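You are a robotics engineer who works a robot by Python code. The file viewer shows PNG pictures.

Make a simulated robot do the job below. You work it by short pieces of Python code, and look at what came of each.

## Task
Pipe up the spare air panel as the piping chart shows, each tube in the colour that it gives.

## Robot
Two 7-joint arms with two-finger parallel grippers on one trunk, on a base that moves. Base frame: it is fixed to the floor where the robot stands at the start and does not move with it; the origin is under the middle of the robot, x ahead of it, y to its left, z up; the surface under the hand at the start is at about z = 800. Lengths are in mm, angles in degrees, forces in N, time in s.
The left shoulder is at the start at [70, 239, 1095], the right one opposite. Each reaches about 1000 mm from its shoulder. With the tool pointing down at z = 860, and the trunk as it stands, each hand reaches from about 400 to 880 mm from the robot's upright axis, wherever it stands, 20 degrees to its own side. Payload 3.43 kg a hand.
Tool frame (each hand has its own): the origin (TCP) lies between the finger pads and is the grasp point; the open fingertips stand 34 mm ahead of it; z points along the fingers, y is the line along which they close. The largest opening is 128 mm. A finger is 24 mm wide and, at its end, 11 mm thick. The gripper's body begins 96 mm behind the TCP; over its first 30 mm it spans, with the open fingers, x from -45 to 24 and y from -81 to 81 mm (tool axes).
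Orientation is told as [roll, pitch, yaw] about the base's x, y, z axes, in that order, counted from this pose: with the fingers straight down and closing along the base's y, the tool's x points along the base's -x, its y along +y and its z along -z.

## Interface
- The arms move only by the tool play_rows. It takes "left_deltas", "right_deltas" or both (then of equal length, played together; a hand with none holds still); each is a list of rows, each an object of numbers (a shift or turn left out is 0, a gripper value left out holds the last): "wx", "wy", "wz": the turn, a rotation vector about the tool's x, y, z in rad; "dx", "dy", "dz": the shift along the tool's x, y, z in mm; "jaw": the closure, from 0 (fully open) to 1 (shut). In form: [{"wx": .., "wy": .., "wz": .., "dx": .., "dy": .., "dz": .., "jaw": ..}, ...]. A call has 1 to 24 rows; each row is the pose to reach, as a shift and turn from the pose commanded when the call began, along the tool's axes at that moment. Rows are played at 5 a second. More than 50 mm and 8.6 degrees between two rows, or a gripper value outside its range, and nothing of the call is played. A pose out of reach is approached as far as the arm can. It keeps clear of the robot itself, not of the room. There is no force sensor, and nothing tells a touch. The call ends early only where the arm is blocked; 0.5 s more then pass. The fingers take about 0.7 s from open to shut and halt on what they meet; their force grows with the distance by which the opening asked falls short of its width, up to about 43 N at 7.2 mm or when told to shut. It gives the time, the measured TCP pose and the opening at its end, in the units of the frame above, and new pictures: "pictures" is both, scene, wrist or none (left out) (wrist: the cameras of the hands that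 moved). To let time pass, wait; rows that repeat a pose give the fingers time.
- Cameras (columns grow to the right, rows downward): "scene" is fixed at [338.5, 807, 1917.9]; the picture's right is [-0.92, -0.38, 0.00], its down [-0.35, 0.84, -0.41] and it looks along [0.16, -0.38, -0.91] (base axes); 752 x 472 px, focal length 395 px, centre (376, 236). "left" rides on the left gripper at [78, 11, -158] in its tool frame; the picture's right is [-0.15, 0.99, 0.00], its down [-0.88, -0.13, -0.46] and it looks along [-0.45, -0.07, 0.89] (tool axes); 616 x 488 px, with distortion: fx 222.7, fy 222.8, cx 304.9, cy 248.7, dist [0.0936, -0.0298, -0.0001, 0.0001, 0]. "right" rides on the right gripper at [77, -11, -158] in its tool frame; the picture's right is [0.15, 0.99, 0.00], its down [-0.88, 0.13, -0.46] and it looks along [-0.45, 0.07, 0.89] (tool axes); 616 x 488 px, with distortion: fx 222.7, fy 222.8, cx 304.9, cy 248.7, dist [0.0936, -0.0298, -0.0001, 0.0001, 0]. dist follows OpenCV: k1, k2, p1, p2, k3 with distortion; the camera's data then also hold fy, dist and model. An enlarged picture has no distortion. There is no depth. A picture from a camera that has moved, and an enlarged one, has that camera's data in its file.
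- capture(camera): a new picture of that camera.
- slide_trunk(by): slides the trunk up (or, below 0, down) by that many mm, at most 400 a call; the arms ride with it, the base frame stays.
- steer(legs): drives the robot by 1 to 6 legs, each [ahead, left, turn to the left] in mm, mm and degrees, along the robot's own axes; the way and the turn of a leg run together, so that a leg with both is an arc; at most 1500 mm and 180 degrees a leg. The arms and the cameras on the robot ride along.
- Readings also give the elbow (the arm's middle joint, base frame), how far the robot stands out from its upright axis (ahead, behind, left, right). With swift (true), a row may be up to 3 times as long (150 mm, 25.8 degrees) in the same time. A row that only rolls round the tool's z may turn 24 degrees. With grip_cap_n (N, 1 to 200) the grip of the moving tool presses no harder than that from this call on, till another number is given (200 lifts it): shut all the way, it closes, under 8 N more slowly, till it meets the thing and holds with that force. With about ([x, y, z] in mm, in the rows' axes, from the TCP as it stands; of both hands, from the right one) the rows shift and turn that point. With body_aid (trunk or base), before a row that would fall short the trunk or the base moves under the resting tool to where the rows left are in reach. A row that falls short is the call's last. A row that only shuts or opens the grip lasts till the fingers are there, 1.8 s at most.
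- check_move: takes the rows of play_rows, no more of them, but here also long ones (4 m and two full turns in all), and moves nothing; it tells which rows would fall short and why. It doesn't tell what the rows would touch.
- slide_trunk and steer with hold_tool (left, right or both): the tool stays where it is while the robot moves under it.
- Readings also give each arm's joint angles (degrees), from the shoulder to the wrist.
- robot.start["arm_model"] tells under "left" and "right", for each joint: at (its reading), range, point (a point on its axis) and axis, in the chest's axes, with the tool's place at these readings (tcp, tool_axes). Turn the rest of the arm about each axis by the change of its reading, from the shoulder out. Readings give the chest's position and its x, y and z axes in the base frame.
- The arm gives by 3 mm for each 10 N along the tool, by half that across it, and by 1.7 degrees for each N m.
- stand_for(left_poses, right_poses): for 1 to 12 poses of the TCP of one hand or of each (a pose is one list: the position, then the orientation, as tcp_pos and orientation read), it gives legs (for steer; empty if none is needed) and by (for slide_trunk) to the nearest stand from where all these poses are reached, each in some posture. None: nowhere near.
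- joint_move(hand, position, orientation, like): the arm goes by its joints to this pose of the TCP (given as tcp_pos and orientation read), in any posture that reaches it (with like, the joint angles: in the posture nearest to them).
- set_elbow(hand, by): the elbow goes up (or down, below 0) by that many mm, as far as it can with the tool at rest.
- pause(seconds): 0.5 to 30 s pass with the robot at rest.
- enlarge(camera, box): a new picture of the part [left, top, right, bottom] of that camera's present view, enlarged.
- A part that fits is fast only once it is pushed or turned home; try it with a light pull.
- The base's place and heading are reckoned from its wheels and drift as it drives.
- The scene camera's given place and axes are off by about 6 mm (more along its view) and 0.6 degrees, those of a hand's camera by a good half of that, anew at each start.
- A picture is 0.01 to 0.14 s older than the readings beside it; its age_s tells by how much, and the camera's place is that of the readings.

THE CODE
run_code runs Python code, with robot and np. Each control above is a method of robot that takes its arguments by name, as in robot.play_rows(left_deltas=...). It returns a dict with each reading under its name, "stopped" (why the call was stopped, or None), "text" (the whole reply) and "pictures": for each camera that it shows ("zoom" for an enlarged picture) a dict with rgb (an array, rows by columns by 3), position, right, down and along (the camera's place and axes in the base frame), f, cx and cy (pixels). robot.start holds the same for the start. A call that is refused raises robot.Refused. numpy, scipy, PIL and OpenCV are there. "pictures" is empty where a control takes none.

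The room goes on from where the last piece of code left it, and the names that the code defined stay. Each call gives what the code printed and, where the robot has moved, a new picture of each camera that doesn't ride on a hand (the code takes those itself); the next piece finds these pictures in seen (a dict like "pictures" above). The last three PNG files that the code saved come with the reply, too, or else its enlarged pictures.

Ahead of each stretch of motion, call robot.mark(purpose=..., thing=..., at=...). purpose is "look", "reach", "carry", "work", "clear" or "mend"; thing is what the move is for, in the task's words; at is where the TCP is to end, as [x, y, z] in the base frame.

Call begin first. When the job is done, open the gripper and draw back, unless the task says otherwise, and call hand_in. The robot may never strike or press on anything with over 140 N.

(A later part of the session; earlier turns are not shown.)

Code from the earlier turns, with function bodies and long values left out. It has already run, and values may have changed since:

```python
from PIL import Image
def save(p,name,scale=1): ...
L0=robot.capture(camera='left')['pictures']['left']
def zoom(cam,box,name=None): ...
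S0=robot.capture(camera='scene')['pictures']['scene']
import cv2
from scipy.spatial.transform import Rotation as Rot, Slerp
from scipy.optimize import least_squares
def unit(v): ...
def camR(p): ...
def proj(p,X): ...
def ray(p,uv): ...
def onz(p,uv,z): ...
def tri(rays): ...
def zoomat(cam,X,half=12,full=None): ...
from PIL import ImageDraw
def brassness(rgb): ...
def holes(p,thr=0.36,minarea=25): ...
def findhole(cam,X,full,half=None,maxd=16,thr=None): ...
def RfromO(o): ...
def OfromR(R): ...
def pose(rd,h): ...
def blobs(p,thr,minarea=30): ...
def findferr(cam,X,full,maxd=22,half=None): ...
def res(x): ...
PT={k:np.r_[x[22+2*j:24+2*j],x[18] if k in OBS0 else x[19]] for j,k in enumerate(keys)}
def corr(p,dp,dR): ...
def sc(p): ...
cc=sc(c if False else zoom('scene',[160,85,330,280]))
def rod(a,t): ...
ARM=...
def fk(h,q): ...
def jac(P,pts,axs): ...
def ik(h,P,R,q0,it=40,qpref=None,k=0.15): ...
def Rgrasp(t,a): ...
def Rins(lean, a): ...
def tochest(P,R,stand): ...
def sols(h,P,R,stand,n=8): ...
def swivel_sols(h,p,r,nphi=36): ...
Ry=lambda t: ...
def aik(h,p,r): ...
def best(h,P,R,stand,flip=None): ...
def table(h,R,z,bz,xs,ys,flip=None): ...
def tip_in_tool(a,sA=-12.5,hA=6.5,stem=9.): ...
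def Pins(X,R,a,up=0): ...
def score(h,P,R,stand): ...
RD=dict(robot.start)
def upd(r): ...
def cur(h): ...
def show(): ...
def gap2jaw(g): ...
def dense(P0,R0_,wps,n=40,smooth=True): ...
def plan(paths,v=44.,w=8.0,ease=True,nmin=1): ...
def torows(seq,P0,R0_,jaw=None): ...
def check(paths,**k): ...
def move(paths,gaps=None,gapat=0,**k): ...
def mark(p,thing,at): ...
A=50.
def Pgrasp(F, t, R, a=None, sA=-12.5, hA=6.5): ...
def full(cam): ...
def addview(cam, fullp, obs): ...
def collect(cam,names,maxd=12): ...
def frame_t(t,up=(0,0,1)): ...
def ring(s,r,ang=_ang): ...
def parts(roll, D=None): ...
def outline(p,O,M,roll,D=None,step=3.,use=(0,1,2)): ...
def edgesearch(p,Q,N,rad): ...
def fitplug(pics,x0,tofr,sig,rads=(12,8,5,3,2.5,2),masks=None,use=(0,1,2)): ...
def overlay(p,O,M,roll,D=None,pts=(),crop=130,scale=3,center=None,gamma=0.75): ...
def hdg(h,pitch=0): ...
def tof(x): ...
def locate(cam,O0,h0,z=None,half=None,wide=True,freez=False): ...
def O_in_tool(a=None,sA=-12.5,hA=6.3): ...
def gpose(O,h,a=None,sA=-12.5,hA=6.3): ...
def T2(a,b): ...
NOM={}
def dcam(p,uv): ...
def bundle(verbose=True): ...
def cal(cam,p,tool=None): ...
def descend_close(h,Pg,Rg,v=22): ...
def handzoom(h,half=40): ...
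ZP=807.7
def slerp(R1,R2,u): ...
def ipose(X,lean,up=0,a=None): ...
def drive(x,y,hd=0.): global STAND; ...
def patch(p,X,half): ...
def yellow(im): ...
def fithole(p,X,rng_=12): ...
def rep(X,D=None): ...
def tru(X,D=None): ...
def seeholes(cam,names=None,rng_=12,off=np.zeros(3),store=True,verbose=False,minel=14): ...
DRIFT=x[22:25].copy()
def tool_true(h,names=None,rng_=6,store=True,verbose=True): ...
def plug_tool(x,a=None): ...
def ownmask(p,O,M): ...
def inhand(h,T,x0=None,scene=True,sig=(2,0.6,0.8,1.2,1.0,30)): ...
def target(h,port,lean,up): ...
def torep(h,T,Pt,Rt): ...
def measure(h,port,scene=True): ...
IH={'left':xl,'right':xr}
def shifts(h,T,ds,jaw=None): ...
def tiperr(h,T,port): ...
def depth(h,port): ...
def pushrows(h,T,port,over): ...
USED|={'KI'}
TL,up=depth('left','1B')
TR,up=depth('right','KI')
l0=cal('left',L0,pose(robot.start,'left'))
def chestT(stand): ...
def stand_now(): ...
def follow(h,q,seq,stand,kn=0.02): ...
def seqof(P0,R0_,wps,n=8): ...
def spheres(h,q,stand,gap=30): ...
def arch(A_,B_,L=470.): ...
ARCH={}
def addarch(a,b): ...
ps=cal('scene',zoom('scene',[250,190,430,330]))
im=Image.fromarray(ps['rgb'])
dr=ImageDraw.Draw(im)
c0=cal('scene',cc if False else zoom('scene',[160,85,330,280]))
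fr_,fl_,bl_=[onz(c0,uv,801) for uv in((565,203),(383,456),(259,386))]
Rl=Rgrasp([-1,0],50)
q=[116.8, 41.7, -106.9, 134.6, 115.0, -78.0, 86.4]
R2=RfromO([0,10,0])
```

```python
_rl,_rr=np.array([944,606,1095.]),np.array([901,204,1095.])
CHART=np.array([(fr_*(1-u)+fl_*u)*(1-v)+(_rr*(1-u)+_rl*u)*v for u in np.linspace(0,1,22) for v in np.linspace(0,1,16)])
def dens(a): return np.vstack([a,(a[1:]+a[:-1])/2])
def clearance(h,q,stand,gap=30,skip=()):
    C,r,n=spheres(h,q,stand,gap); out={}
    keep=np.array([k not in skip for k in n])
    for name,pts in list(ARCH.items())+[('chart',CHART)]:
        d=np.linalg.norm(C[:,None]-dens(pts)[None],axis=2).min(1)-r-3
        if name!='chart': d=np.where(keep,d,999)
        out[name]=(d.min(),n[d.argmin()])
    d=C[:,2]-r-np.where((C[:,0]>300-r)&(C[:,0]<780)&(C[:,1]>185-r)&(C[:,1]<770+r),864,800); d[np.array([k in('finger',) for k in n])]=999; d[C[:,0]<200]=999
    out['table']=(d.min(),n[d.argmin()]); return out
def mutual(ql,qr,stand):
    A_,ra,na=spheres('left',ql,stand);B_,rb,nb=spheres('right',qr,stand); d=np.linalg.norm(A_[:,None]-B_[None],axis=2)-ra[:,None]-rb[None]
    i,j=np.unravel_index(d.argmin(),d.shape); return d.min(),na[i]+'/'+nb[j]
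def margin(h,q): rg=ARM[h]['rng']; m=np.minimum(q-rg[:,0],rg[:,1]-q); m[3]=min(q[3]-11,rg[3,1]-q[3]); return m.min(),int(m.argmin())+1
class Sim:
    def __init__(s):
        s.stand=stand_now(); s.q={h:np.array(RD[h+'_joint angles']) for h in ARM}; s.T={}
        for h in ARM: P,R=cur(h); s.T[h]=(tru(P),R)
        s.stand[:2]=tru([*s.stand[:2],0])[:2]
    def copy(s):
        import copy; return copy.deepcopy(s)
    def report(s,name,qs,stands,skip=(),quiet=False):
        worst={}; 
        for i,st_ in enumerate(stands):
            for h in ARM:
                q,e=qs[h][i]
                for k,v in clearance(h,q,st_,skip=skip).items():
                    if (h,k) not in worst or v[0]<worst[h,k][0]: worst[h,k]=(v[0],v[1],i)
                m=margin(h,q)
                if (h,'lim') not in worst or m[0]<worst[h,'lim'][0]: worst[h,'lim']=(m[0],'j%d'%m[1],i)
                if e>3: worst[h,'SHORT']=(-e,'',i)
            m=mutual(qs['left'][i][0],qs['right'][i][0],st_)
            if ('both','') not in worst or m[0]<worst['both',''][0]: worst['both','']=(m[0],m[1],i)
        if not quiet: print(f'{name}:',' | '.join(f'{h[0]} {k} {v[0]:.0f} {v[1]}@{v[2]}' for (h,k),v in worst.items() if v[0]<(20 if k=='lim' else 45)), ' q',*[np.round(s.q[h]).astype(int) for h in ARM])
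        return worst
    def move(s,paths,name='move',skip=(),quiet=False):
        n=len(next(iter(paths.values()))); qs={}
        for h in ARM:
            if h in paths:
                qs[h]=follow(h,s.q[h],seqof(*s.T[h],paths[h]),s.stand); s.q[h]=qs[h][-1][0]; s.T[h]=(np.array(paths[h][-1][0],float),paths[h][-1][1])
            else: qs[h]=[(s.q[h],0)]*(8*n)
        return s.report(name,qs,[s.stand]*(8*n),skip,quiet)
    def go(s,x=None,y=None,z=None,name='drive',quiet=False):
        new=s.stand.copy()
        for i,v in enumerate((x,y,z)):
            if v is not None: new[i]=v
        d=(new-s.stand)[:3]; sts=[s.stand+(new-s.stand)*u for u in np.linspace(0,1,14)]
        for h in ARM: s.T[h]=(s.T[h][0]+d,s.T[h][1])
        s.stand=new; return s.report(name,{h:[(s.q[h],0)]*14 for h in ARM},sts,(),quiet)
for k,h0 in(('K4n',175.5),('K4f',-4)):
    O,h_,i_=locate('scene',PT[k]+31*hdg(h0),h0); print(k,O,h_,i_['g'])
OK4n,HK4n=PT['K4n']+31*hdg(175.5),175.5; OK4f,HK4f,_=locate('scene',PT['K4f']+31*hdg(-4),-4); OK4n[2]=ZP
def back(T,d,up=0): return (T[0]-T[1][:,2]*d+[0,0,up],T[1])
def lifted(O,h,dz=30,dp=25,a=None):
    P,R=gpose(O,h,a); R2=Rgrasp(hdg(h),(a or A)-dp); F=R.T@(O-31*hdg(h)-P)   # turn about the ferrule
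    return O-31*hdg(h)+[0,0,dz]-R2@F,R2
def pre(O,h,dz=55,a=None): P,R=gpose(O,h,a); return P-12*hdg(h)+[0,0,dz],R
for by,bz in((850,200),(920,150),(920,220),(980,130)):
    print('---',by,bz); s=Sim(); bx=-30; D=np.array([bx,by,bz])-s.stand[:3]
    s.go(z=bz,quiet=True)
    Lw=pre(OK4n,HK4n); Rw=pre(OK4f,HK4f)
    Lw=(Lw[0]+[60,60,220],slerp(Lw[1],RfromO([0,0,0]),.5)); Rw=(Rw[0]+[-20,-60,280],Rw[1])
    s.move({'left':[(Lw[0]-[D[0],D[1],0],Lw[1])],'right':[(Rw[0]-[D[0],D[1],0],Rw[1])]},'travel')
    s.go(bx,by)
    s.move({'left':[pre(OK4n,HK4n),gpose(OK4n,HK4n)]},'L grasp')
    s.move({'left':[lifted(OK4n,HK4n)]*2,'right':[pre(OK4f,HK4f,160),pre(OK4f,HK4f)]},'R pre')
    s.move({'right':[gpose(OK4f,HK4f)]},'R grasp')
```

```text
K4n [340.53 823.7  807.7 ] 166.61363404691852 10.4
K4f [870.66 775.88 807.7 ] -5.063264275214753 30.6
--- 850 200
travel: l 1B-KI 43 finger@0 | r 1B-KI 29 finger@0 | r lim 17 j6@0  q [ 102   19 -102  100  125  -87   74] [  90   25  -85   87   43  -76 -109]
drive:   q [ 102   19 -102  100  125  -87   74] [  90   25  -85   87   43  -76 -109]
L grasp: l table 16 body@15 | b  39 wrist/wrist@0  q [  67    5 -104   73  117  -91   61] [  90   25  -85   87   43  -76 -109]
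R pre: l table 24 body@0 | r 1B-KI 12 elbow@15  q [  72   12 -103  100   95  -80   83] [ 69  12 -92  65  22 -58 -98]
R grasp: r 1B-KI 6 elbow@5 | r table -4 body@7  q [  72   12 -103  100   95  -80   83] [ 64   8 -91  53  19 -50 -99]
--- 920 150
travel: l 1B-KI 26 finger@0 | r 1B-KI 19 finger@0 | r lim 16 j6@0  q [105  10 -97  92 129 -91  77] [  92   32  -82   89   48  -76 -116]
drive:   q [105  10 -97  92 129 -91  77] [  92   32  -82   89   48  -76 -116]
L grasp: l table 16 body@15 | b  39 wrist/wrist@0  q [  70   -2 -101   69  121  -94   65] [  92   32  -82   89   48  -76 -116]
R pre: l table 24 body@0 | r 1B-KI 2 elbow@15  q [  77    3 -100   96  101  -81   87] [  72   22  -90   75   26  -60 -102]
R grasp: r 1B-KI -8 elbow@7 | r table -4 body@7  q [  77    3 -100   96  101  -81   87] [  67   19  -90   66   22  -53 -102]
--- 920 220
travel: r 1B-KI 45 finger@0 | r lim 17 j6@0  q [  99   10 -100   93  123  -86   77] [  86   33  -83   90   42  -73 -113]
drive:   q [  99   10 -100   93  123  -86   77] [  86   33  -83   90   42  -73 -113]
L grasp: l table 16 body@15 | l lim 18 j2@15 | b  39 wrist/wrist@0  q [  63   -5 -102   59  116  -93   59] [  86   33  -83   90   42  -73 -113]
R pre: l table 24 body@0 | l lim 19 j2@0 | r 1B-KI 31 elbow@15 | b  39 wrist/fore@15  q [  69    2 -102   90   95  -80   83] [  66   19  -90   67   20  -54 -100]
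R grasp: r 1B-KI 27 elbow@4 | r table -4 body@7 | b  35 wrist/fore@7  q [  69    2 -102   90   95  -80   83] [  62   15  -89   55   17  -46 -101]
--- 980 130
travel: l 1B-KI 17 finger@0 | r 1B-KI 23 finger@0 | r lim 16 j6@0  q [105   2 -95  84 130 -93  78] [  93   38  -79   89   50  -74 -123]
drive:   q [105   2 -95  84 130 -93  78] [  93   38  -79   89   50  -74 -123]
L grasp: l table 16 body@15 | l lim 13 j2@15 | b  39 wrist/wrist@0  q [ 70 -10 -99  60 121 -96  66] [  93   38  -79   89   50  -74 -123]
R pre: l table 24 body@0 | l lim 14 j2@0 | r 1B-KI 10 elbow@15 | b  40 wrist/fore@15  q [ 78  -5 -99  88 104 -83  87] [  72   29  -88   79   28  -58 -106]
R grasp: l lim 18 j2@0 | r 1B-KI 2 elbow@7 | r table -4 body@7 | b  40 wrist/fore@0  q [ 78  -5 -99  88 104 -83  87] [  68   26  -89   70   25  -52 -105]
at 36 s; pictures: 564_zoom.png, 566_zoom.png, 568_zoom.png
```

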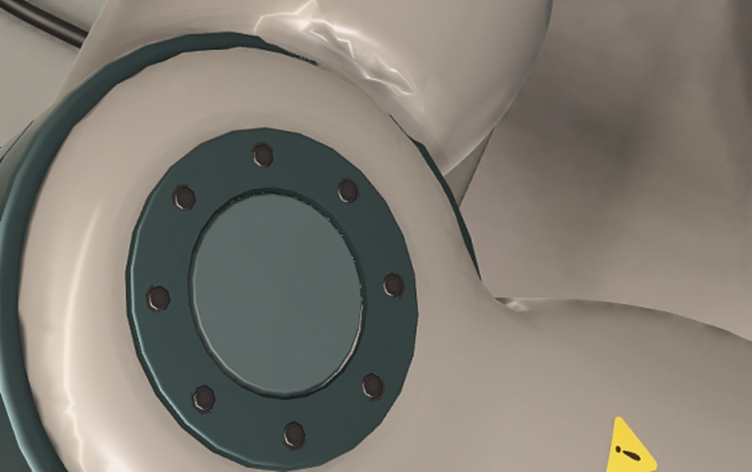

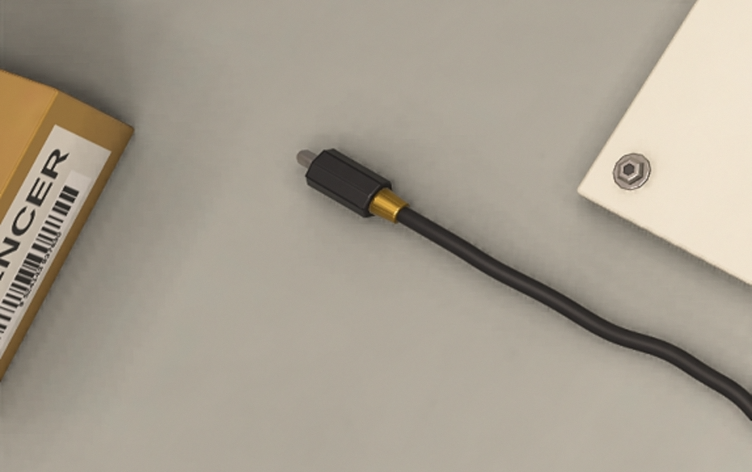

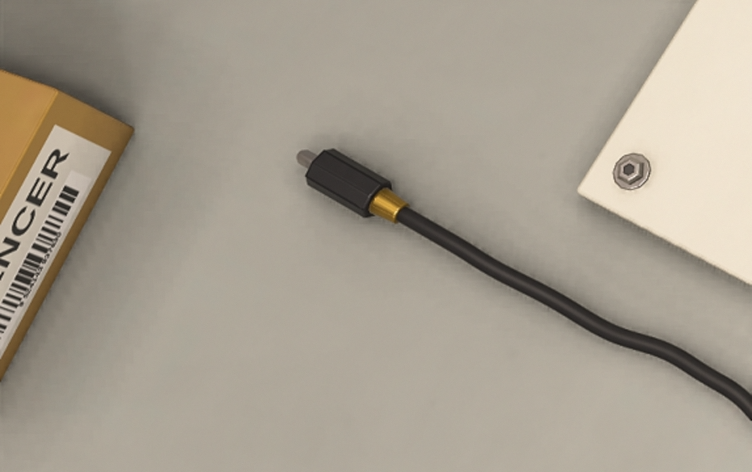

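```python
def release(hs,d=70,up=0,gap=32,extra=None):
    kw={}
    for h in hs:
        P,R=cur(h); seq=[(P,R),(P-R[:,2]*d*.3+[0,0,up*.3],R),(P-R[:,2]*d*.75+[0,0,up*.75],R),(P-R[:,2]*d+[0,0,up],R)]
        kw[h+'_deltas']=torows(seq,P,R,[gap2jaw(gap)]+[None]*3)
    return upd(robot.play_rows(**kw))
mark('clear','black tube',back(cur('right'),70)[0])
release(['left','right']); show()
a_=handzoom('left',75)['rgb']; b_=handzoom('right',75)['rgb']
Image.fromarray(np.hstack([full('left')['rgb'],full('right')['rgb']])).resize((1848,732),Image.LANCZOS).save('lr.png')
save(zoom('scene',[250,190,430,330]),'s.png',1.5)
```

```text
left [387.9, 549.0, 951.3] [0.5, -39.7, -8.4] gap 32.1 q [119.3, 6.7, -108.4, 130.3, 66.1, -78.3, 120.7] elbow [327.0, 854.0, 1292.4]
right [660.2, 442.2, 947.9] [-0.2, -40.7, 105.0] gap 32.4 q [82.9, 17.4, -49.7, 36.9, 96.3, -103.7, -81.9] elbow [369.5, 253.0, 1055.7]
base [-120.3, 596.1, 0.0] chest [-114.5, 595.1, 1087.6] t 37.6
at 38 s; pictures: scene, lr.png, s.png
```

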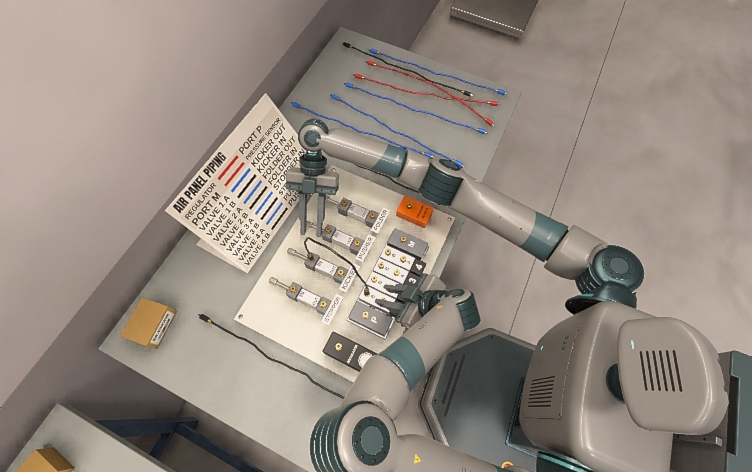

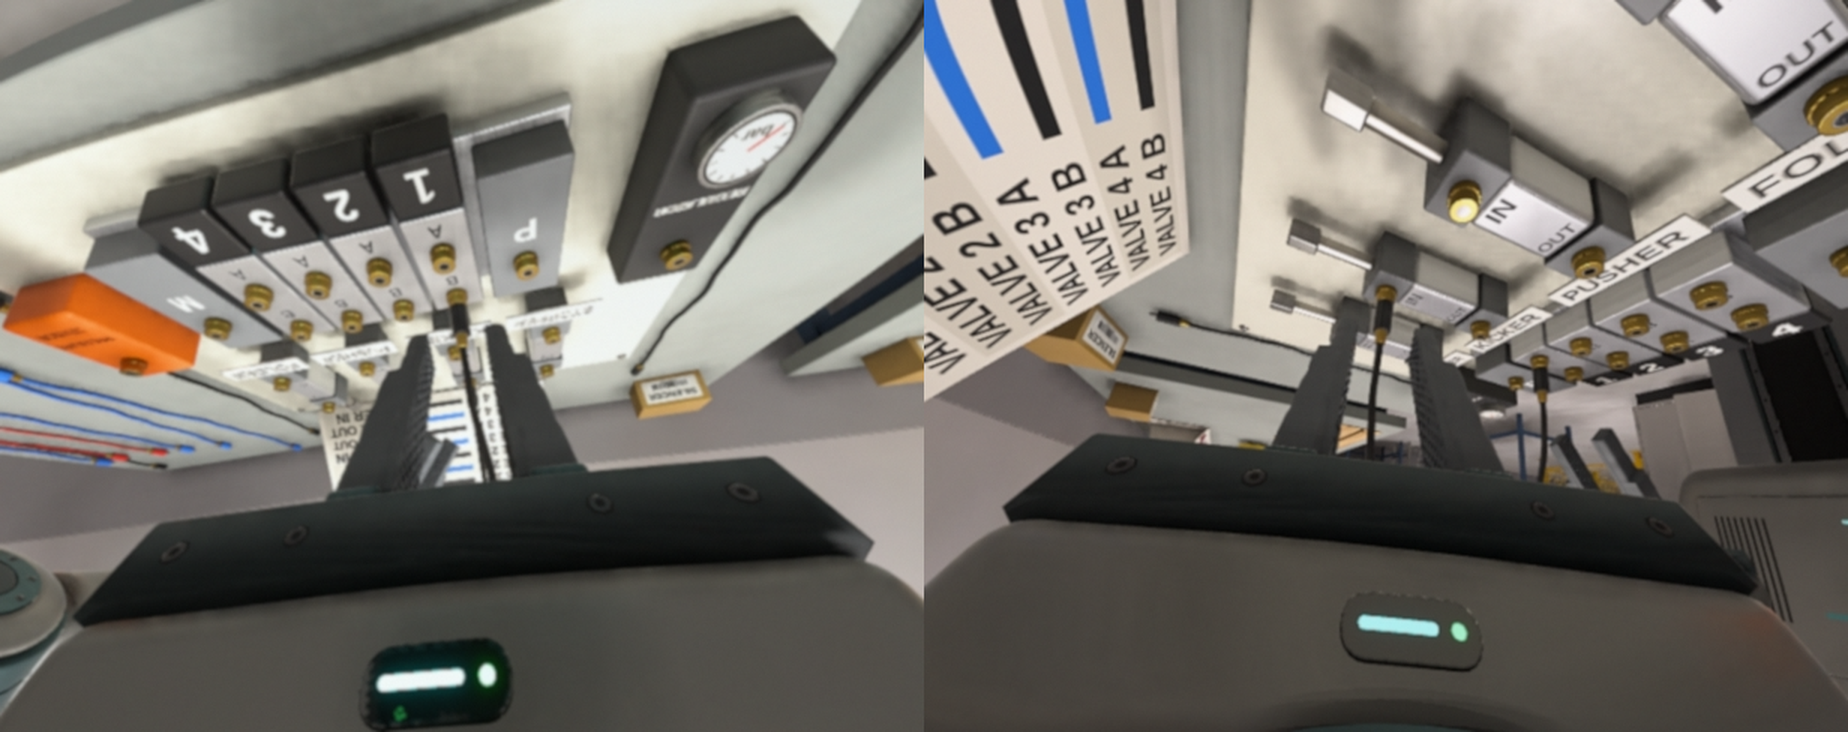

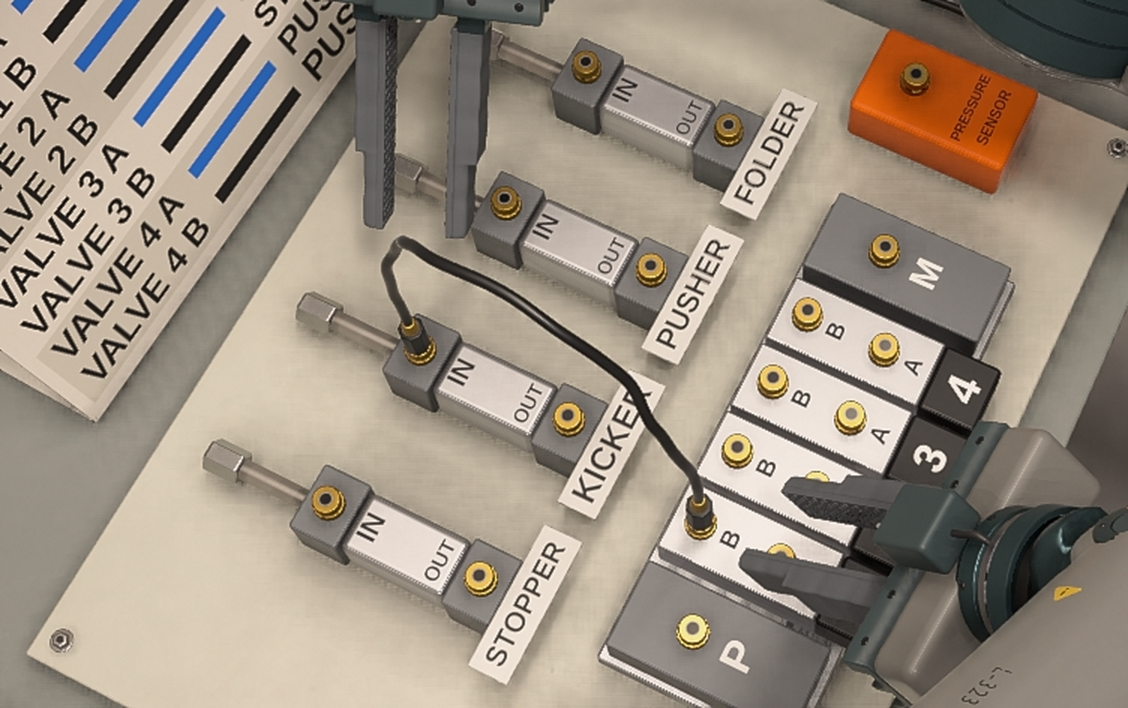

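```python
OK4n=np.r_[(PT['K4n']+31*hdg(175.5))[:2],ZP]
s=Sim(); s.go(z=230,name='trunk'); s.go(-25,880)
Lp=pre(OK4n,HK4n); Rw=pre(OK4f,HK4f,260); Rw=(Rw[0]+[0,-50,0],Rw[1])
s.move({'left':[(Lp[0]+[60,20,170],slerp(s.T['left'][1],Lp[1],.7)),Lp],'right':[((s.T['right'][0]+Rw[0])/2+[0,0,20],slerp(s.T['right'][1],Rw[1],.6)),Rw]},'to pre')
s.move({'left':[gpose(OK4n,HK4n)]},'L grasp')
s.move({'left':[lifted(OK4n,HK4n)]*2,'right':[pre(OK4f,HK4f,160),pre(OK4f,HK4f)]},'R pre')
s.move({'right':[gpose(OK4f,HK4f)]},'R grasp'); Image.new('RGB',(8,8)).save('x.png')
```

```text
trunk: l lim 14 j4@0 | r 1B-KI 44 finger@0 | r lim 11 j6@0  q [ 119    7 -108  130   66  -78  121] [  83   17  -50   37   96 -104  -82]
drive: l lim 14 j4@0 | r lim 11 j6@0  q [ 119    7 -108  130   66  -78  121] [  83   17  -50   37   96 -104  -82]
to pre: l lim 17 j4@0 | r lim 13 j6@0  q [  70    2 -104   70  121  -92   61] [  83   26  -91   84   37  -67 -105]
L grasp: l table 16 body@7  q [  63    0 -103   65  115  -92   59] [  83   26  -91   84   37  -67 -105]
R pre: l table 24 body@0 | r 1B-KI 28 elbow@15  q [  69    7 -102   95   93  -80   83] [ 66  15 -93  65  20 -55 -97]
R grasp: r 1B-KI 23 elbow@4 | r table -4 body@7 | b  40 wrist/fore@7  q [  69    7 -102   95   93  -80   83] [ 62  10 -92  52  16 -47 -98]
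at 38 s; pictures: x.png
```

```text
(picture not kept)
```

```python
mark('reach','black tube, near end',gpose(OK4n,HK4n)[0])
upd(robot.slide_trunk(by=235))
def drive_true(x,y):
    p=rep([x,y,0]); return drive(p[0],p[1])
drive_true(-25,880); show()
def register(verbose=True,rng_=22):
    """wheel drift, from whichever hand camera sees most fittings"""
    global DRIFT
    rows=[]
    for h in('left','right'):
        o=seeholes(h,rng_=rng_,store=False,minel=20)
        rows+=[(X,PT[k],1.0) for k,(X,p) in o.items()]
    if len(rows)<3: print('too few fittings',len(rows)); return False
    f=lambda D:np.r_[np.concatenate([(tru(X,D)-Y)[:2] for X,Y,w in rows])/1.0,(D[2]-DRIFT[2])/0.4]
    s=least_squares(f,DRIFT,loss='cauchy'); DRIFT=s.x
    if verbose: print('drift',DRIFT,len(rows),'fittings, median err',round(np.median(np.abs(s.fun)),2))
    return True
register()
Image.fromarray(np.hstack([full('left')['rgb'],full('right')['rgb']])).resize((1848,732),Image.LANCZOS).save('lr.png')
```

```text
left [476.5, 826.0, 1185.7] [0.4, -39.8, -8.3] gap 32.1 q [119.6, 6.7, -108.4, 130.4, 66.4, -78.2, 120.8] elbow [416.8, 1131.6, 1522.9]
right [749.9, 719.4, 1183.4] [-0.1, -40.6, 105.1] gap 32.4 q [83.1, 17.5, -50.1, 36.9, 96.7, -103.7, -81.8] elbow [457.2, 528.2, 1291.8]
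base [-30.2, 868.3, 0.2] chest [-24.6, 870.6, 1320.6] t 43.6
drift [8.82 6.23 0.03] 14 fittings, median err 0.21
at 44 s; pictures: scene, lr.png
```

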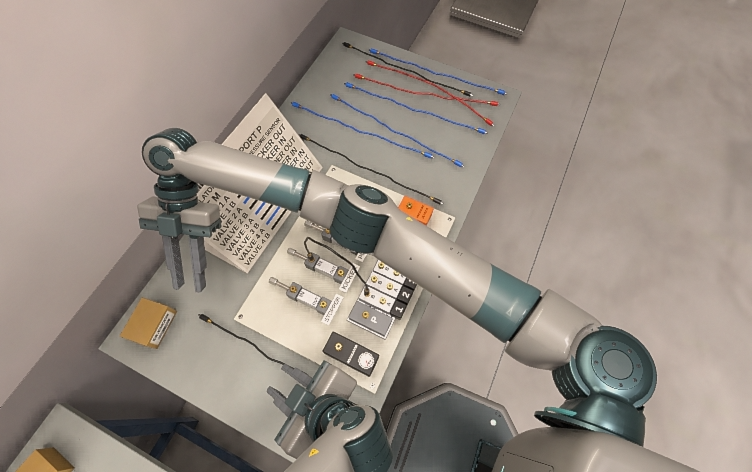

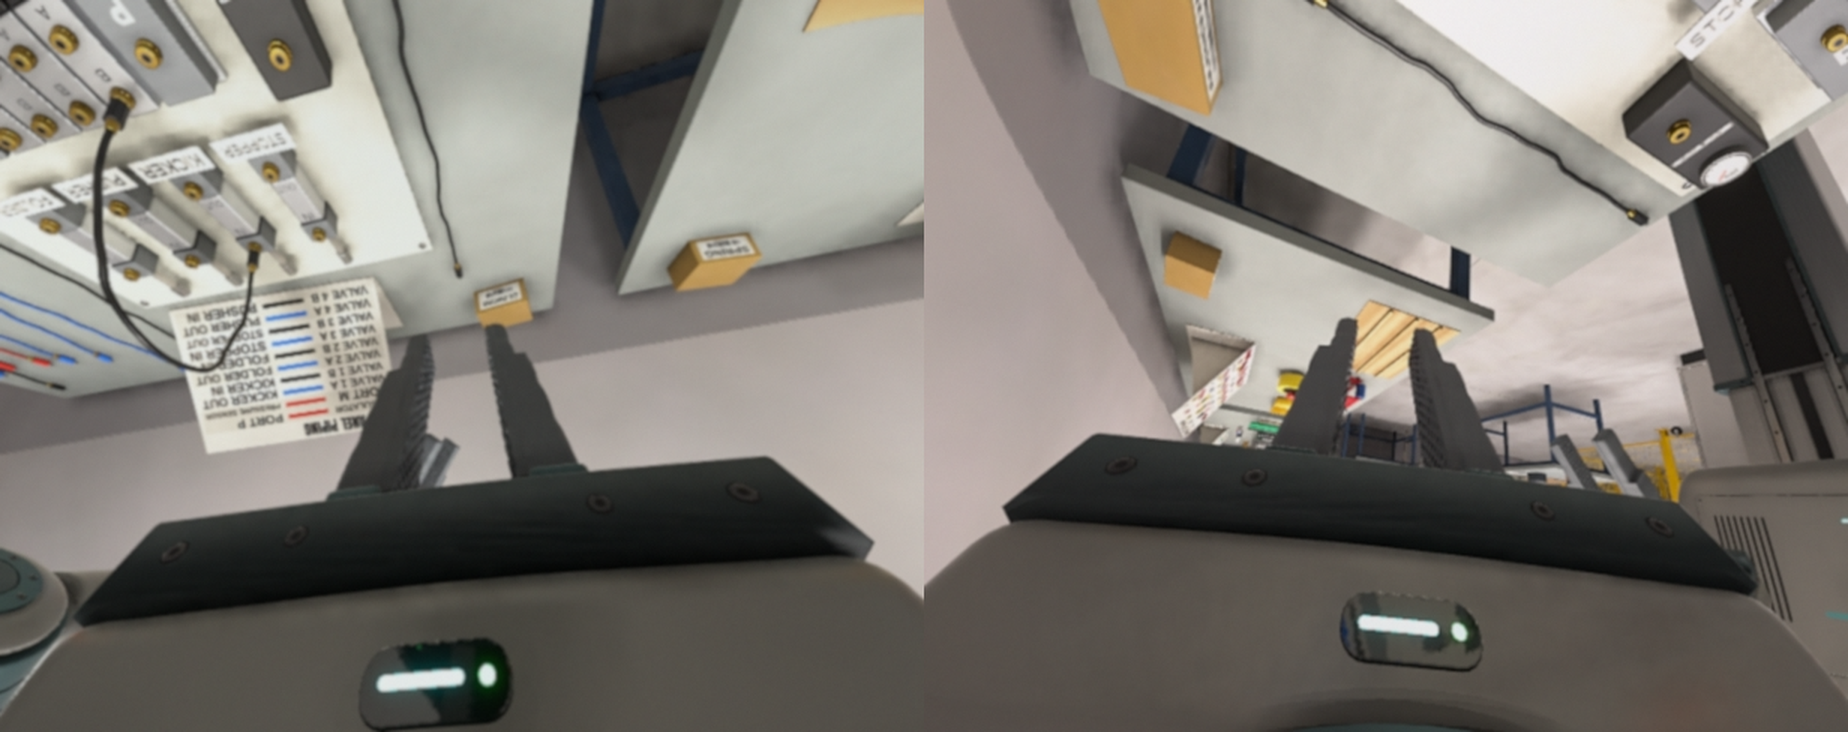

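```python
def T2rep(T): return rep(T[0]),rod([0,0,1],-np.radians(DRIFT[2]))@T[1]
def curT(h): P,R=cur(h); return tru(P),rod([0,0,1],np.radians(DRIFT[2]))@R
def tmove(paths,force=False,**k):
    pr={h:[T2rep(T) for T in w] for h,w in paths.items()}
    pl=plan(pr); n=len(next(iter(pl.values()))); ii=np.unique(np.round(np.linspace(0,n-1,min(n,24))).astype(int))
    r=robot.check_move(**{h+'_deltas':torows([s[i] for i in ii],*cur(h)) for h,s in pl.items()})
    if 'every row' not in r['text'] and not force: raise RuntimeError(r['text'])
    ok=move(pr,**k)
    if not ok: raise RuntimeError('move stopped')
def brief():
    for h in ARM: print(h[0],np.round(curT(h)[0]).astype(int),'gap',RD[h+'_finger_gap'],'q',np.round(RD[h+'_joint angles']).astype(int),'elbow',np.round(RD[h+'_elbow']).astype(int))
Lp=pre(OK4n,HK4n); TLc,TRc=curT('left'),curT('right')
tmove({'left':[(Lp[0]+[60,20,170],slerp(TLc[1],Lp[1],.7)),Lp],'right':[((TRc[0]+Rw[0])/2+[0,0,20],slerp(TRc[1],Rw[1],.6)),Rw]}); brief()
O,h_,i1=locate('left',rep(OK4n),HK4n); print(O,h_,i1['g'],i1['rms'],tru(O)-OK4n)
Image.fromarray(np.hstack([i1['im'],cv2.resize(full('left')['rgb'],(707,560))])).save('o.png')
```

```text
off left [ 1.27 -1.94 -1.95] [ 0.05 -0.2   0.25]
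off right [-0.55 -1.74  0.35] [ 0.13 -0.01  0.12]
l [384 816 886] gap 32.1 q [  73    0 -111   71  126  -87   60] elbow [ 443 1086 1188]
r [ 827  728 1093] gap 32.4 q [  78   27  -83   86   33  -71 -108] elbow [ 430  464 1249]
[334.32 814.87 807.7 ] 175.11412842616164 27.1 0.47 [ 2.99 -0.66 -0.  ]
at 48 s; pictures: scene, o.png
```

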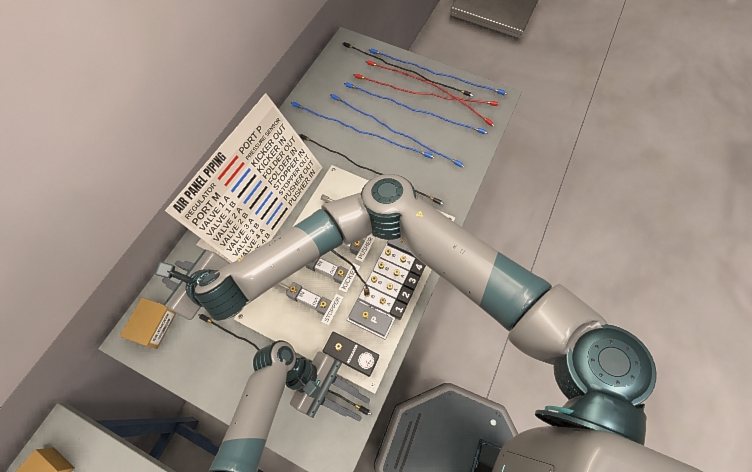

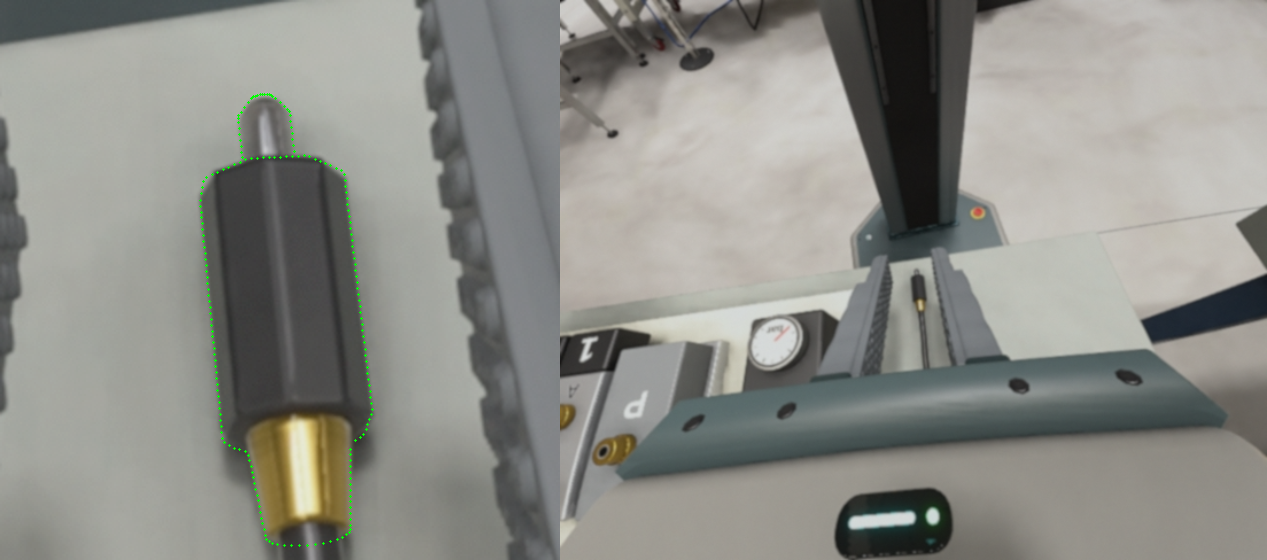

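```python
LASTOFF={h:np.zeros(3) for h in ARM}
def move(paths,gaps=None,gapat=0,**k):
    pl=plan(paths,**k); n=len(next(iter(pl.values()))); start={h:cur(h) for h in pl}
    nch=int(np.ceil(n/24)); cuts=np.round(np.linspace(0,n,nch+1)).astype(int)
    for a_,b_ in zip(cuts[:-1],cuts[1:]):
        kw={}
        for h,s in pl.items():
            jw=[gap2jaw(gaps[h]) if gaps and h in gaps and i>=gapat else None for i in range(a_,b_)]
            kw[h+'_deltas']=torows(s[a_:b_],*start[h],jw); start[h]=s[b_-1]
        r=upd(robot.play_rows(**kw))
        if r.get('stopped'): print(r['text']); return False
    for h,s in pl.items():
        P,R=cur(h); e=P-s[-1][0]; er=np.degrees(Rot.from_matrix(R@s[-1][1].T).as_rotvec()); LASTOFF[h]=e
        if np.linalg.norm(e)>3.5 or np.linalg.norm(er)>1: print('off',h,e,er)
    return True
LASTOFF['left']=np.array([1.27,-1.94,-1.95]); ZP=807.5
def grasp(h,O,h_,thing,a=None):
    Pg,Rg=gpose([O[0],O[1],ZP],h_,a); Pg[2]+=0.4*np.clip(LASTOFF[h][2],-2.5,2.5)
    mark('reach',thing,Pg); descend_close(h,Pg,Rg)
    if not 12.5<RD[h+'_finger_gap']<15.5: raise RuntimeError('gap')
grasp('left',O,h_,'black tube, near end'); a_=handzoom('left')['rgb']
OLt=tru(O); Lf=lifted(OLt,h_+DRIFT[2])
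mark('reach','black tube, far end',gpose(OK4f,HK4f)[0])
TLc=curT('left')
tmove({'left':[((TLc[0]+Lf[0])/2+[0,0,8],slerp(TLc[1],Lf[1],.5)),Lf],'right':[pre(OK4f,HK4f,160),pre(OK4f,HK4f)]}); brief()
O,h_,i1=locate('right',rep(OK4f),HK4f); print(O,h_,i1['g'],i1['rms'],tru(O)-OK4f)
Image.fromarray(np.hstack([cv2.resize(a_,(707,560)),i1['im'],cv2.resize(full('right')['rgb'],(707,560))])).save('o.png')
```

```text
left gap 13.6 off [-0.94  1.45  1.83]
l [362 818 860] gap 13.6 q [  80    3 -117   96  104  -65   80] elbow [ 456 1105 1232]
r [827 781 888] gap 32.4 q [ 64  16 -88  67  17 -57 -99] elbow [ 419  547 1139]
[859.81 768.86 807.5 ] -5.161940063114387 25.3 0.43 [-2.23 -0.59 -0.2 ]
at 51 s; pictures: scene, o.png
```

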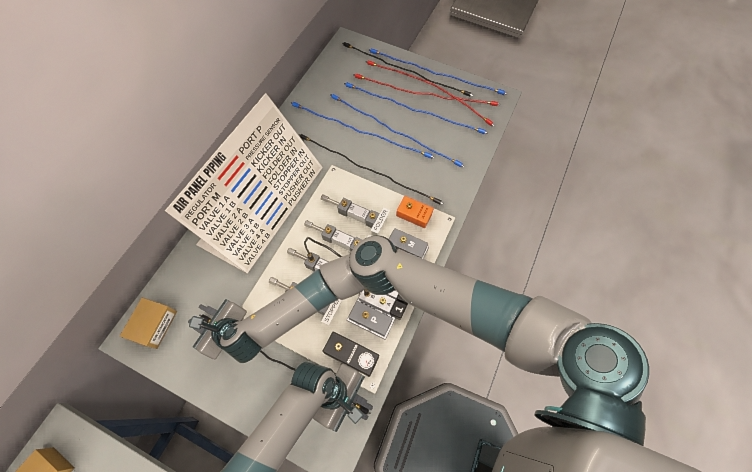

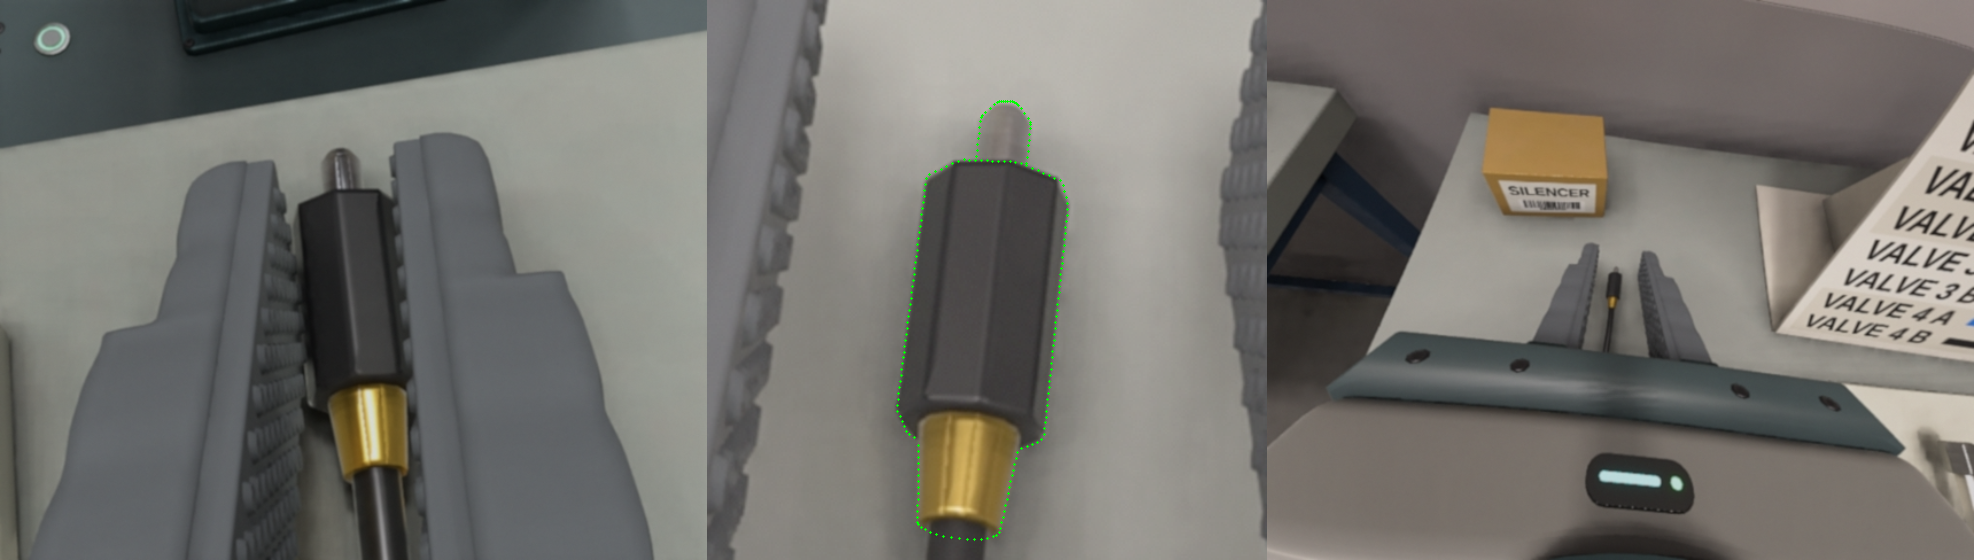

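```python
grasp('right',O,h_,'black tube, far end'); save(handzoom('right'),'o.png')
def ipT(port,lean,up,D=(0,0,0)):
    P,R=ipose(PT[port],lean,up); return P-np.array(D,float),R
for ST in((-190,400),(-160,400),(-160,450),(-190,460)):
    print(ST); s=Sim(); D=np.r_[np.array(ST)-s.stand[:2],0]
    Lc=ipT('SO',85,270,D); Rc=ipT('3B',-165,270,D); b=np.r_[s.stand[:2],0]
    Lm=(b+[540,110,1080],Rins(140,A+30)); Rm=(b+[760,-70,1100],Rins(-70,A+25))
    L1=(s.T['left'][0]+[30,10,70],s.T['left'][1]); R1=(s.T['right'][0]+[-20,0,80],s.T['right'][1])
    paths={'left':[L1,Lm,Lc],'right':[R1,Rm,Rc]}
    s.move(paths,'carry'); s.go(*ST)
    s.move({'left':[ipT('SO',85,-8)],'right':[ipT('3B',-165,-8)]},'down')
```

```text
right gap 12.9 off [-0.5  -0.34  0.05]
(-190, 400)
carry: r 1B-KI 17 elbow@1 | r table 6 body@0 | r lim 10 j6@23 | b  39 wrist/fore@0  q [ 87  36 -78  54 121 -88 -77] [  72   11  -65  114   40 -105   67]
drive: r lim 10 j6@0  q [ 87  36 -78  54 121 -88 -77] [  72   11  -65  114   40 -105   67]
down: l lim 18 j4@7 | r lim 14 j6@0  q [  66   25  -74   29  116  -79 -101] [ 55  15 -86 101  18 -78  74]
(-160, 400)
carry: r 1B-KI 17 elbow@1 | r table 6 body@0 | r lim 7 j6@23 | b  39 wrist/fore@0  q [ 86  41 -79  64 122 -84 -72] [  72   11  -67  119   41 -108   72]
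drive: r lim 7 j6@0  q [ 86  41 -79  64 122 -84 -72] [  72   11  -67  119   41 -108   72]
down: r lim 11 j6@0  q [ 64  32 -76  47 116 -73 -94] [ 56  16 -91 106  17 -80  79]
(-160, 450)
carry: r 1B-KI 17 elbow@1 | r table 6 body@0 | r lim 8 j6@23 | b  39 wrist/fore@0  q [ 86  38 -78  68 120 -81 -67] [  71   18  -65  123   43 -107   70]
drive: r lim 8 j6@0  q [ 86  38 -78  68 120 -81 -67] [  71   18  -65  123   43 -107   70]
down: r lim 12 j6@0  q [ 63  30 -76  51 114 -70 -88] [ 54  22 -88 110  16 -79  76]
(-190, 460)
carry: r 1B-KI 17 elbow@1 | r table 6 body@0 | r lim 11 j6@23 | b  39 wrist/fore@0  q [ 86  33 -78  58 120 -84 -71] [  70   19  -63  119   42 -104   65]
drive: r lim 11 j6@0  q [ 86  33 -78  58 120 -84 -71] [  70   19  -63  119   42 -104   65]
down: r lim 15 j6@0  q [ 65  23 -75  37 114 -74 -94] [ 52  23 -83 106  18 -76  70]
at 53 s; pictures: scene, o.png
```

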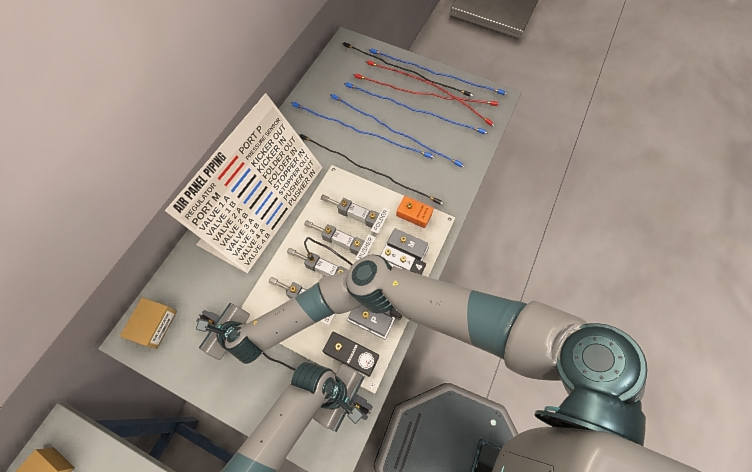

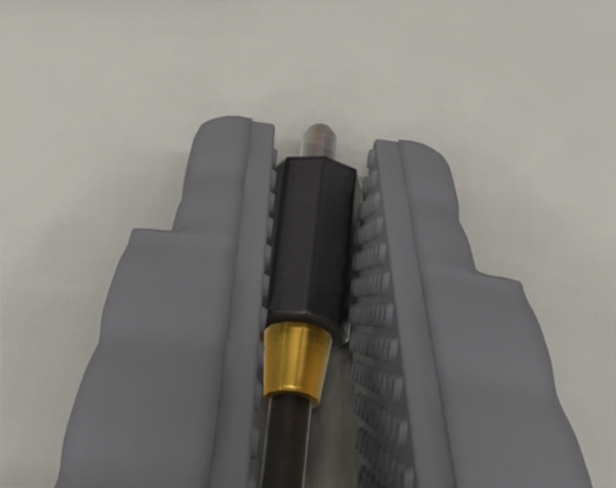

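```python
ST=(-180,460); s=Sim(); D=np.r_[np.array(ST)-s.stand[:2],0]; b=np.r_[s.stand[:2],0]
LEAN={'left':85,'right':-160}; PORT={'left':'SO','right':'3B'}
Lc=ipT('SO',85,265,D); Rc=ipT('3B',-160,265,D)
Lm=(b+[540,110,1080],Rins(140,A+30)); Rm=(b+[760,-70,1100],Rins(-70,A+25))
L1=(s.T['left'][0]+[30,10,70],s.T['left'][1]); R1=(s.T['right'][0]+[-20,0,80],s.T['right'][1])
mark('carry','black tube to VALVE 3 B and STOPPER OUT',ipT('3B',-160,17)[0])
tmove({'left':[L1,Lm,Lc],'right':[R1,Rm,Rc]}); brief()
s=Sim(); w=s.go(*ST)
if min(v[0] for k,v in w.items() if k[1]!='lim')>10:
    drive_true(*ST); register(); brief()
    save(zoom('scene',[240,170,480,340]),'s.png',1.5)
    Image.fromarray(np.hstack([full('left')['rgb'],full('right')['rgb']])).save('lr.png')
```

```text
l [ 719 1060 1161] gap 13.6 q [ 91  36 -88  64 127 -78 -70] elbow [ 405 1333 1332]
r [ 592  864 1160] gap 13.3 q [  63   18  -54  123   39 -108   54] elbow [ 419  527 1148]
drive: r 1B-KI 30 elbow@0 | r lim 7 j6@0  q [ 91  36 -88  64 127 -78 -70] [  63   18  -54  123   39 -108   54]
drift [ 8.47  4.17 -0.06] 30 fittings, median err 0.46
l [ 559  650 1161] gap 13.6 q [ 91  36 -88  64 127 -77 -70] elbow [ 241  922 1332]
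r [ 432  451 1160] gap 13.3 q [  63   18  -54  123   39 -108   54] elbow [ 259  117 1149]
at 64 s; pictures: scene, s.png, lr.png
```

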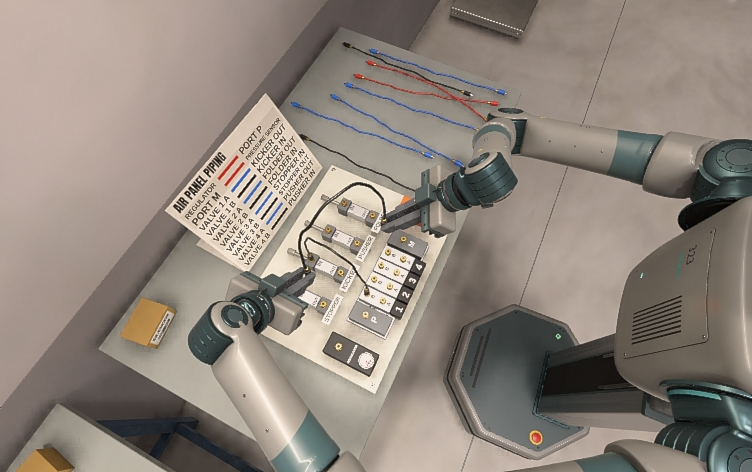

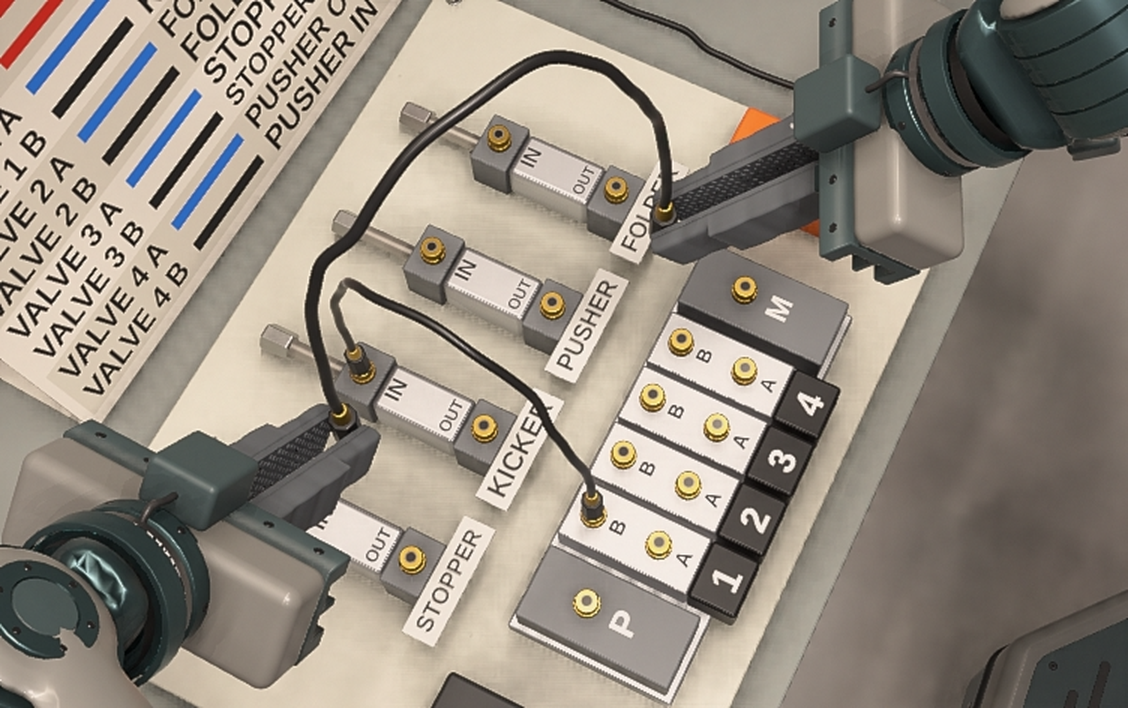

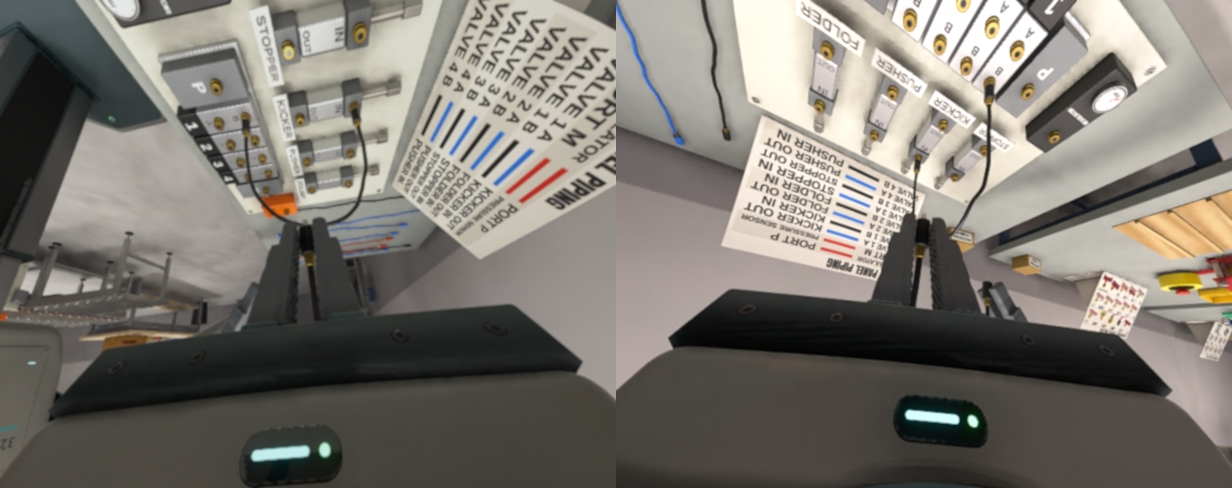

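```python
TT={}
def survey(first=False,scene=(True,True),hs=('left','right')):
    ims=[]
    for h in hs:
        sc_=scene[0 if h=='left' else 1]
        T=tool_true(h,store=False); TT[h]=T
        if first: x,im=inhand(h,T,[0,0,0,0,0,18],scene=sc_,sig=(2,0.6,1.0,1.2,1.0,30))
        else: x,im=inhand(h,T,IH[h],scene=sc_,sig=(1,0.4,0.5,0.8,0.6,20))
        IH[h]=x; e,up=tiperr(h,T,PORT[h]); O,M,_=plug_tool(x); print('   ',PORT[h],'tip err',e,'face up',round(up,2),'tilt',np.degrees((T[1]@M[:,2])[:2]))
        ims.append(im if im.shape[1]==1200 else np.hstack([im,np.zeros_like(im)]))
    return np.vstack(ims)
def hover(up=17,hs=('left','right'),via=None):
    paths={h:[torep(h,TT[h],*T) for T in (via[h] if via else [])+[target(h,PORT[h],LEAN[h],up)]] for h in hs}
    r=robot.check_move(**{h+'_deltas':torows(s[:24],*cur(h)) for h,s in plan(paths).items()})
    if 'every row' not in r['text']: raise RuntimeError(r['text'])
    if not move(paths,v=38): raise RuntimeError('stopped')
im0=survey(first=True)
hover(); brief()
im1=survey()
Image.fromarray(np.hstack([im0,im1])).resize((1800,900),Image.LANCZOS).save('o.png')
save(zoom('scene',[240,170,480,340]),'s.png',1.5)
```

```text
left 16 holes; corr [ 0.09  0.92  0.56 -0.21  0.03  0.07] rms 0.035
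left in hand [ 0.57 -0.08  0.78 -0.44 -0.43 19.52] rms 0.32 sd [0.15 0.05 0.3  0.43 0.12]
    SO tip err [-2.08  3.6 ] face up 266.08 tilt [-0.4   0.56]
right 14 holes; corr [ 0.66  0.84  0.14 -0.    0.09 -0.04] rms 0.031
right in hand [ 0.25 -0.08  0.46  0.47  0.69 19.78] rms 0.27 sd [0.29 0.09 0.42 0.74 0.17]
    3B tip err [-0.43  3.44] face up 264.23 tilt [0.23 0.77]
l [561 648 913] gap 13.6 q [ 70  29 -86  49 123 -67 -89] elbow [ 246  876 1194]
r [431 447 911] gap 13.3 q [ 43  23 -68 112  17 -80  54] elbow [ 168   77 1032]
left 9 holes; corr [-0.17  0.48  0.05 -0.07  0.06  0.07] rms 0.024
left in hand [ 0.52 -0.02  0.73 -0.78 -0.39 16.55] rms 0.35 sd [0.23 0.07 0.39 0.57 0.14]
    SO tip err [0.7  1.09] face up 17.58 tilt [0.13 0.49]
right 15 holes; corr [ 1.03  1.19  0.54  0.01 -0.06  0.08] rms 0.024
right in hand [ 1.32 -0.14  0.36  0.86  0.47 17.56] rms 0.28 sd [0.24 0.08 0.41 0.6  0.15]
    3B tip err [-0.72 -0.55] face up 15.0 tilt [0.55 0.03]
at 66 s; pictures: scene, o.png, s.png
```

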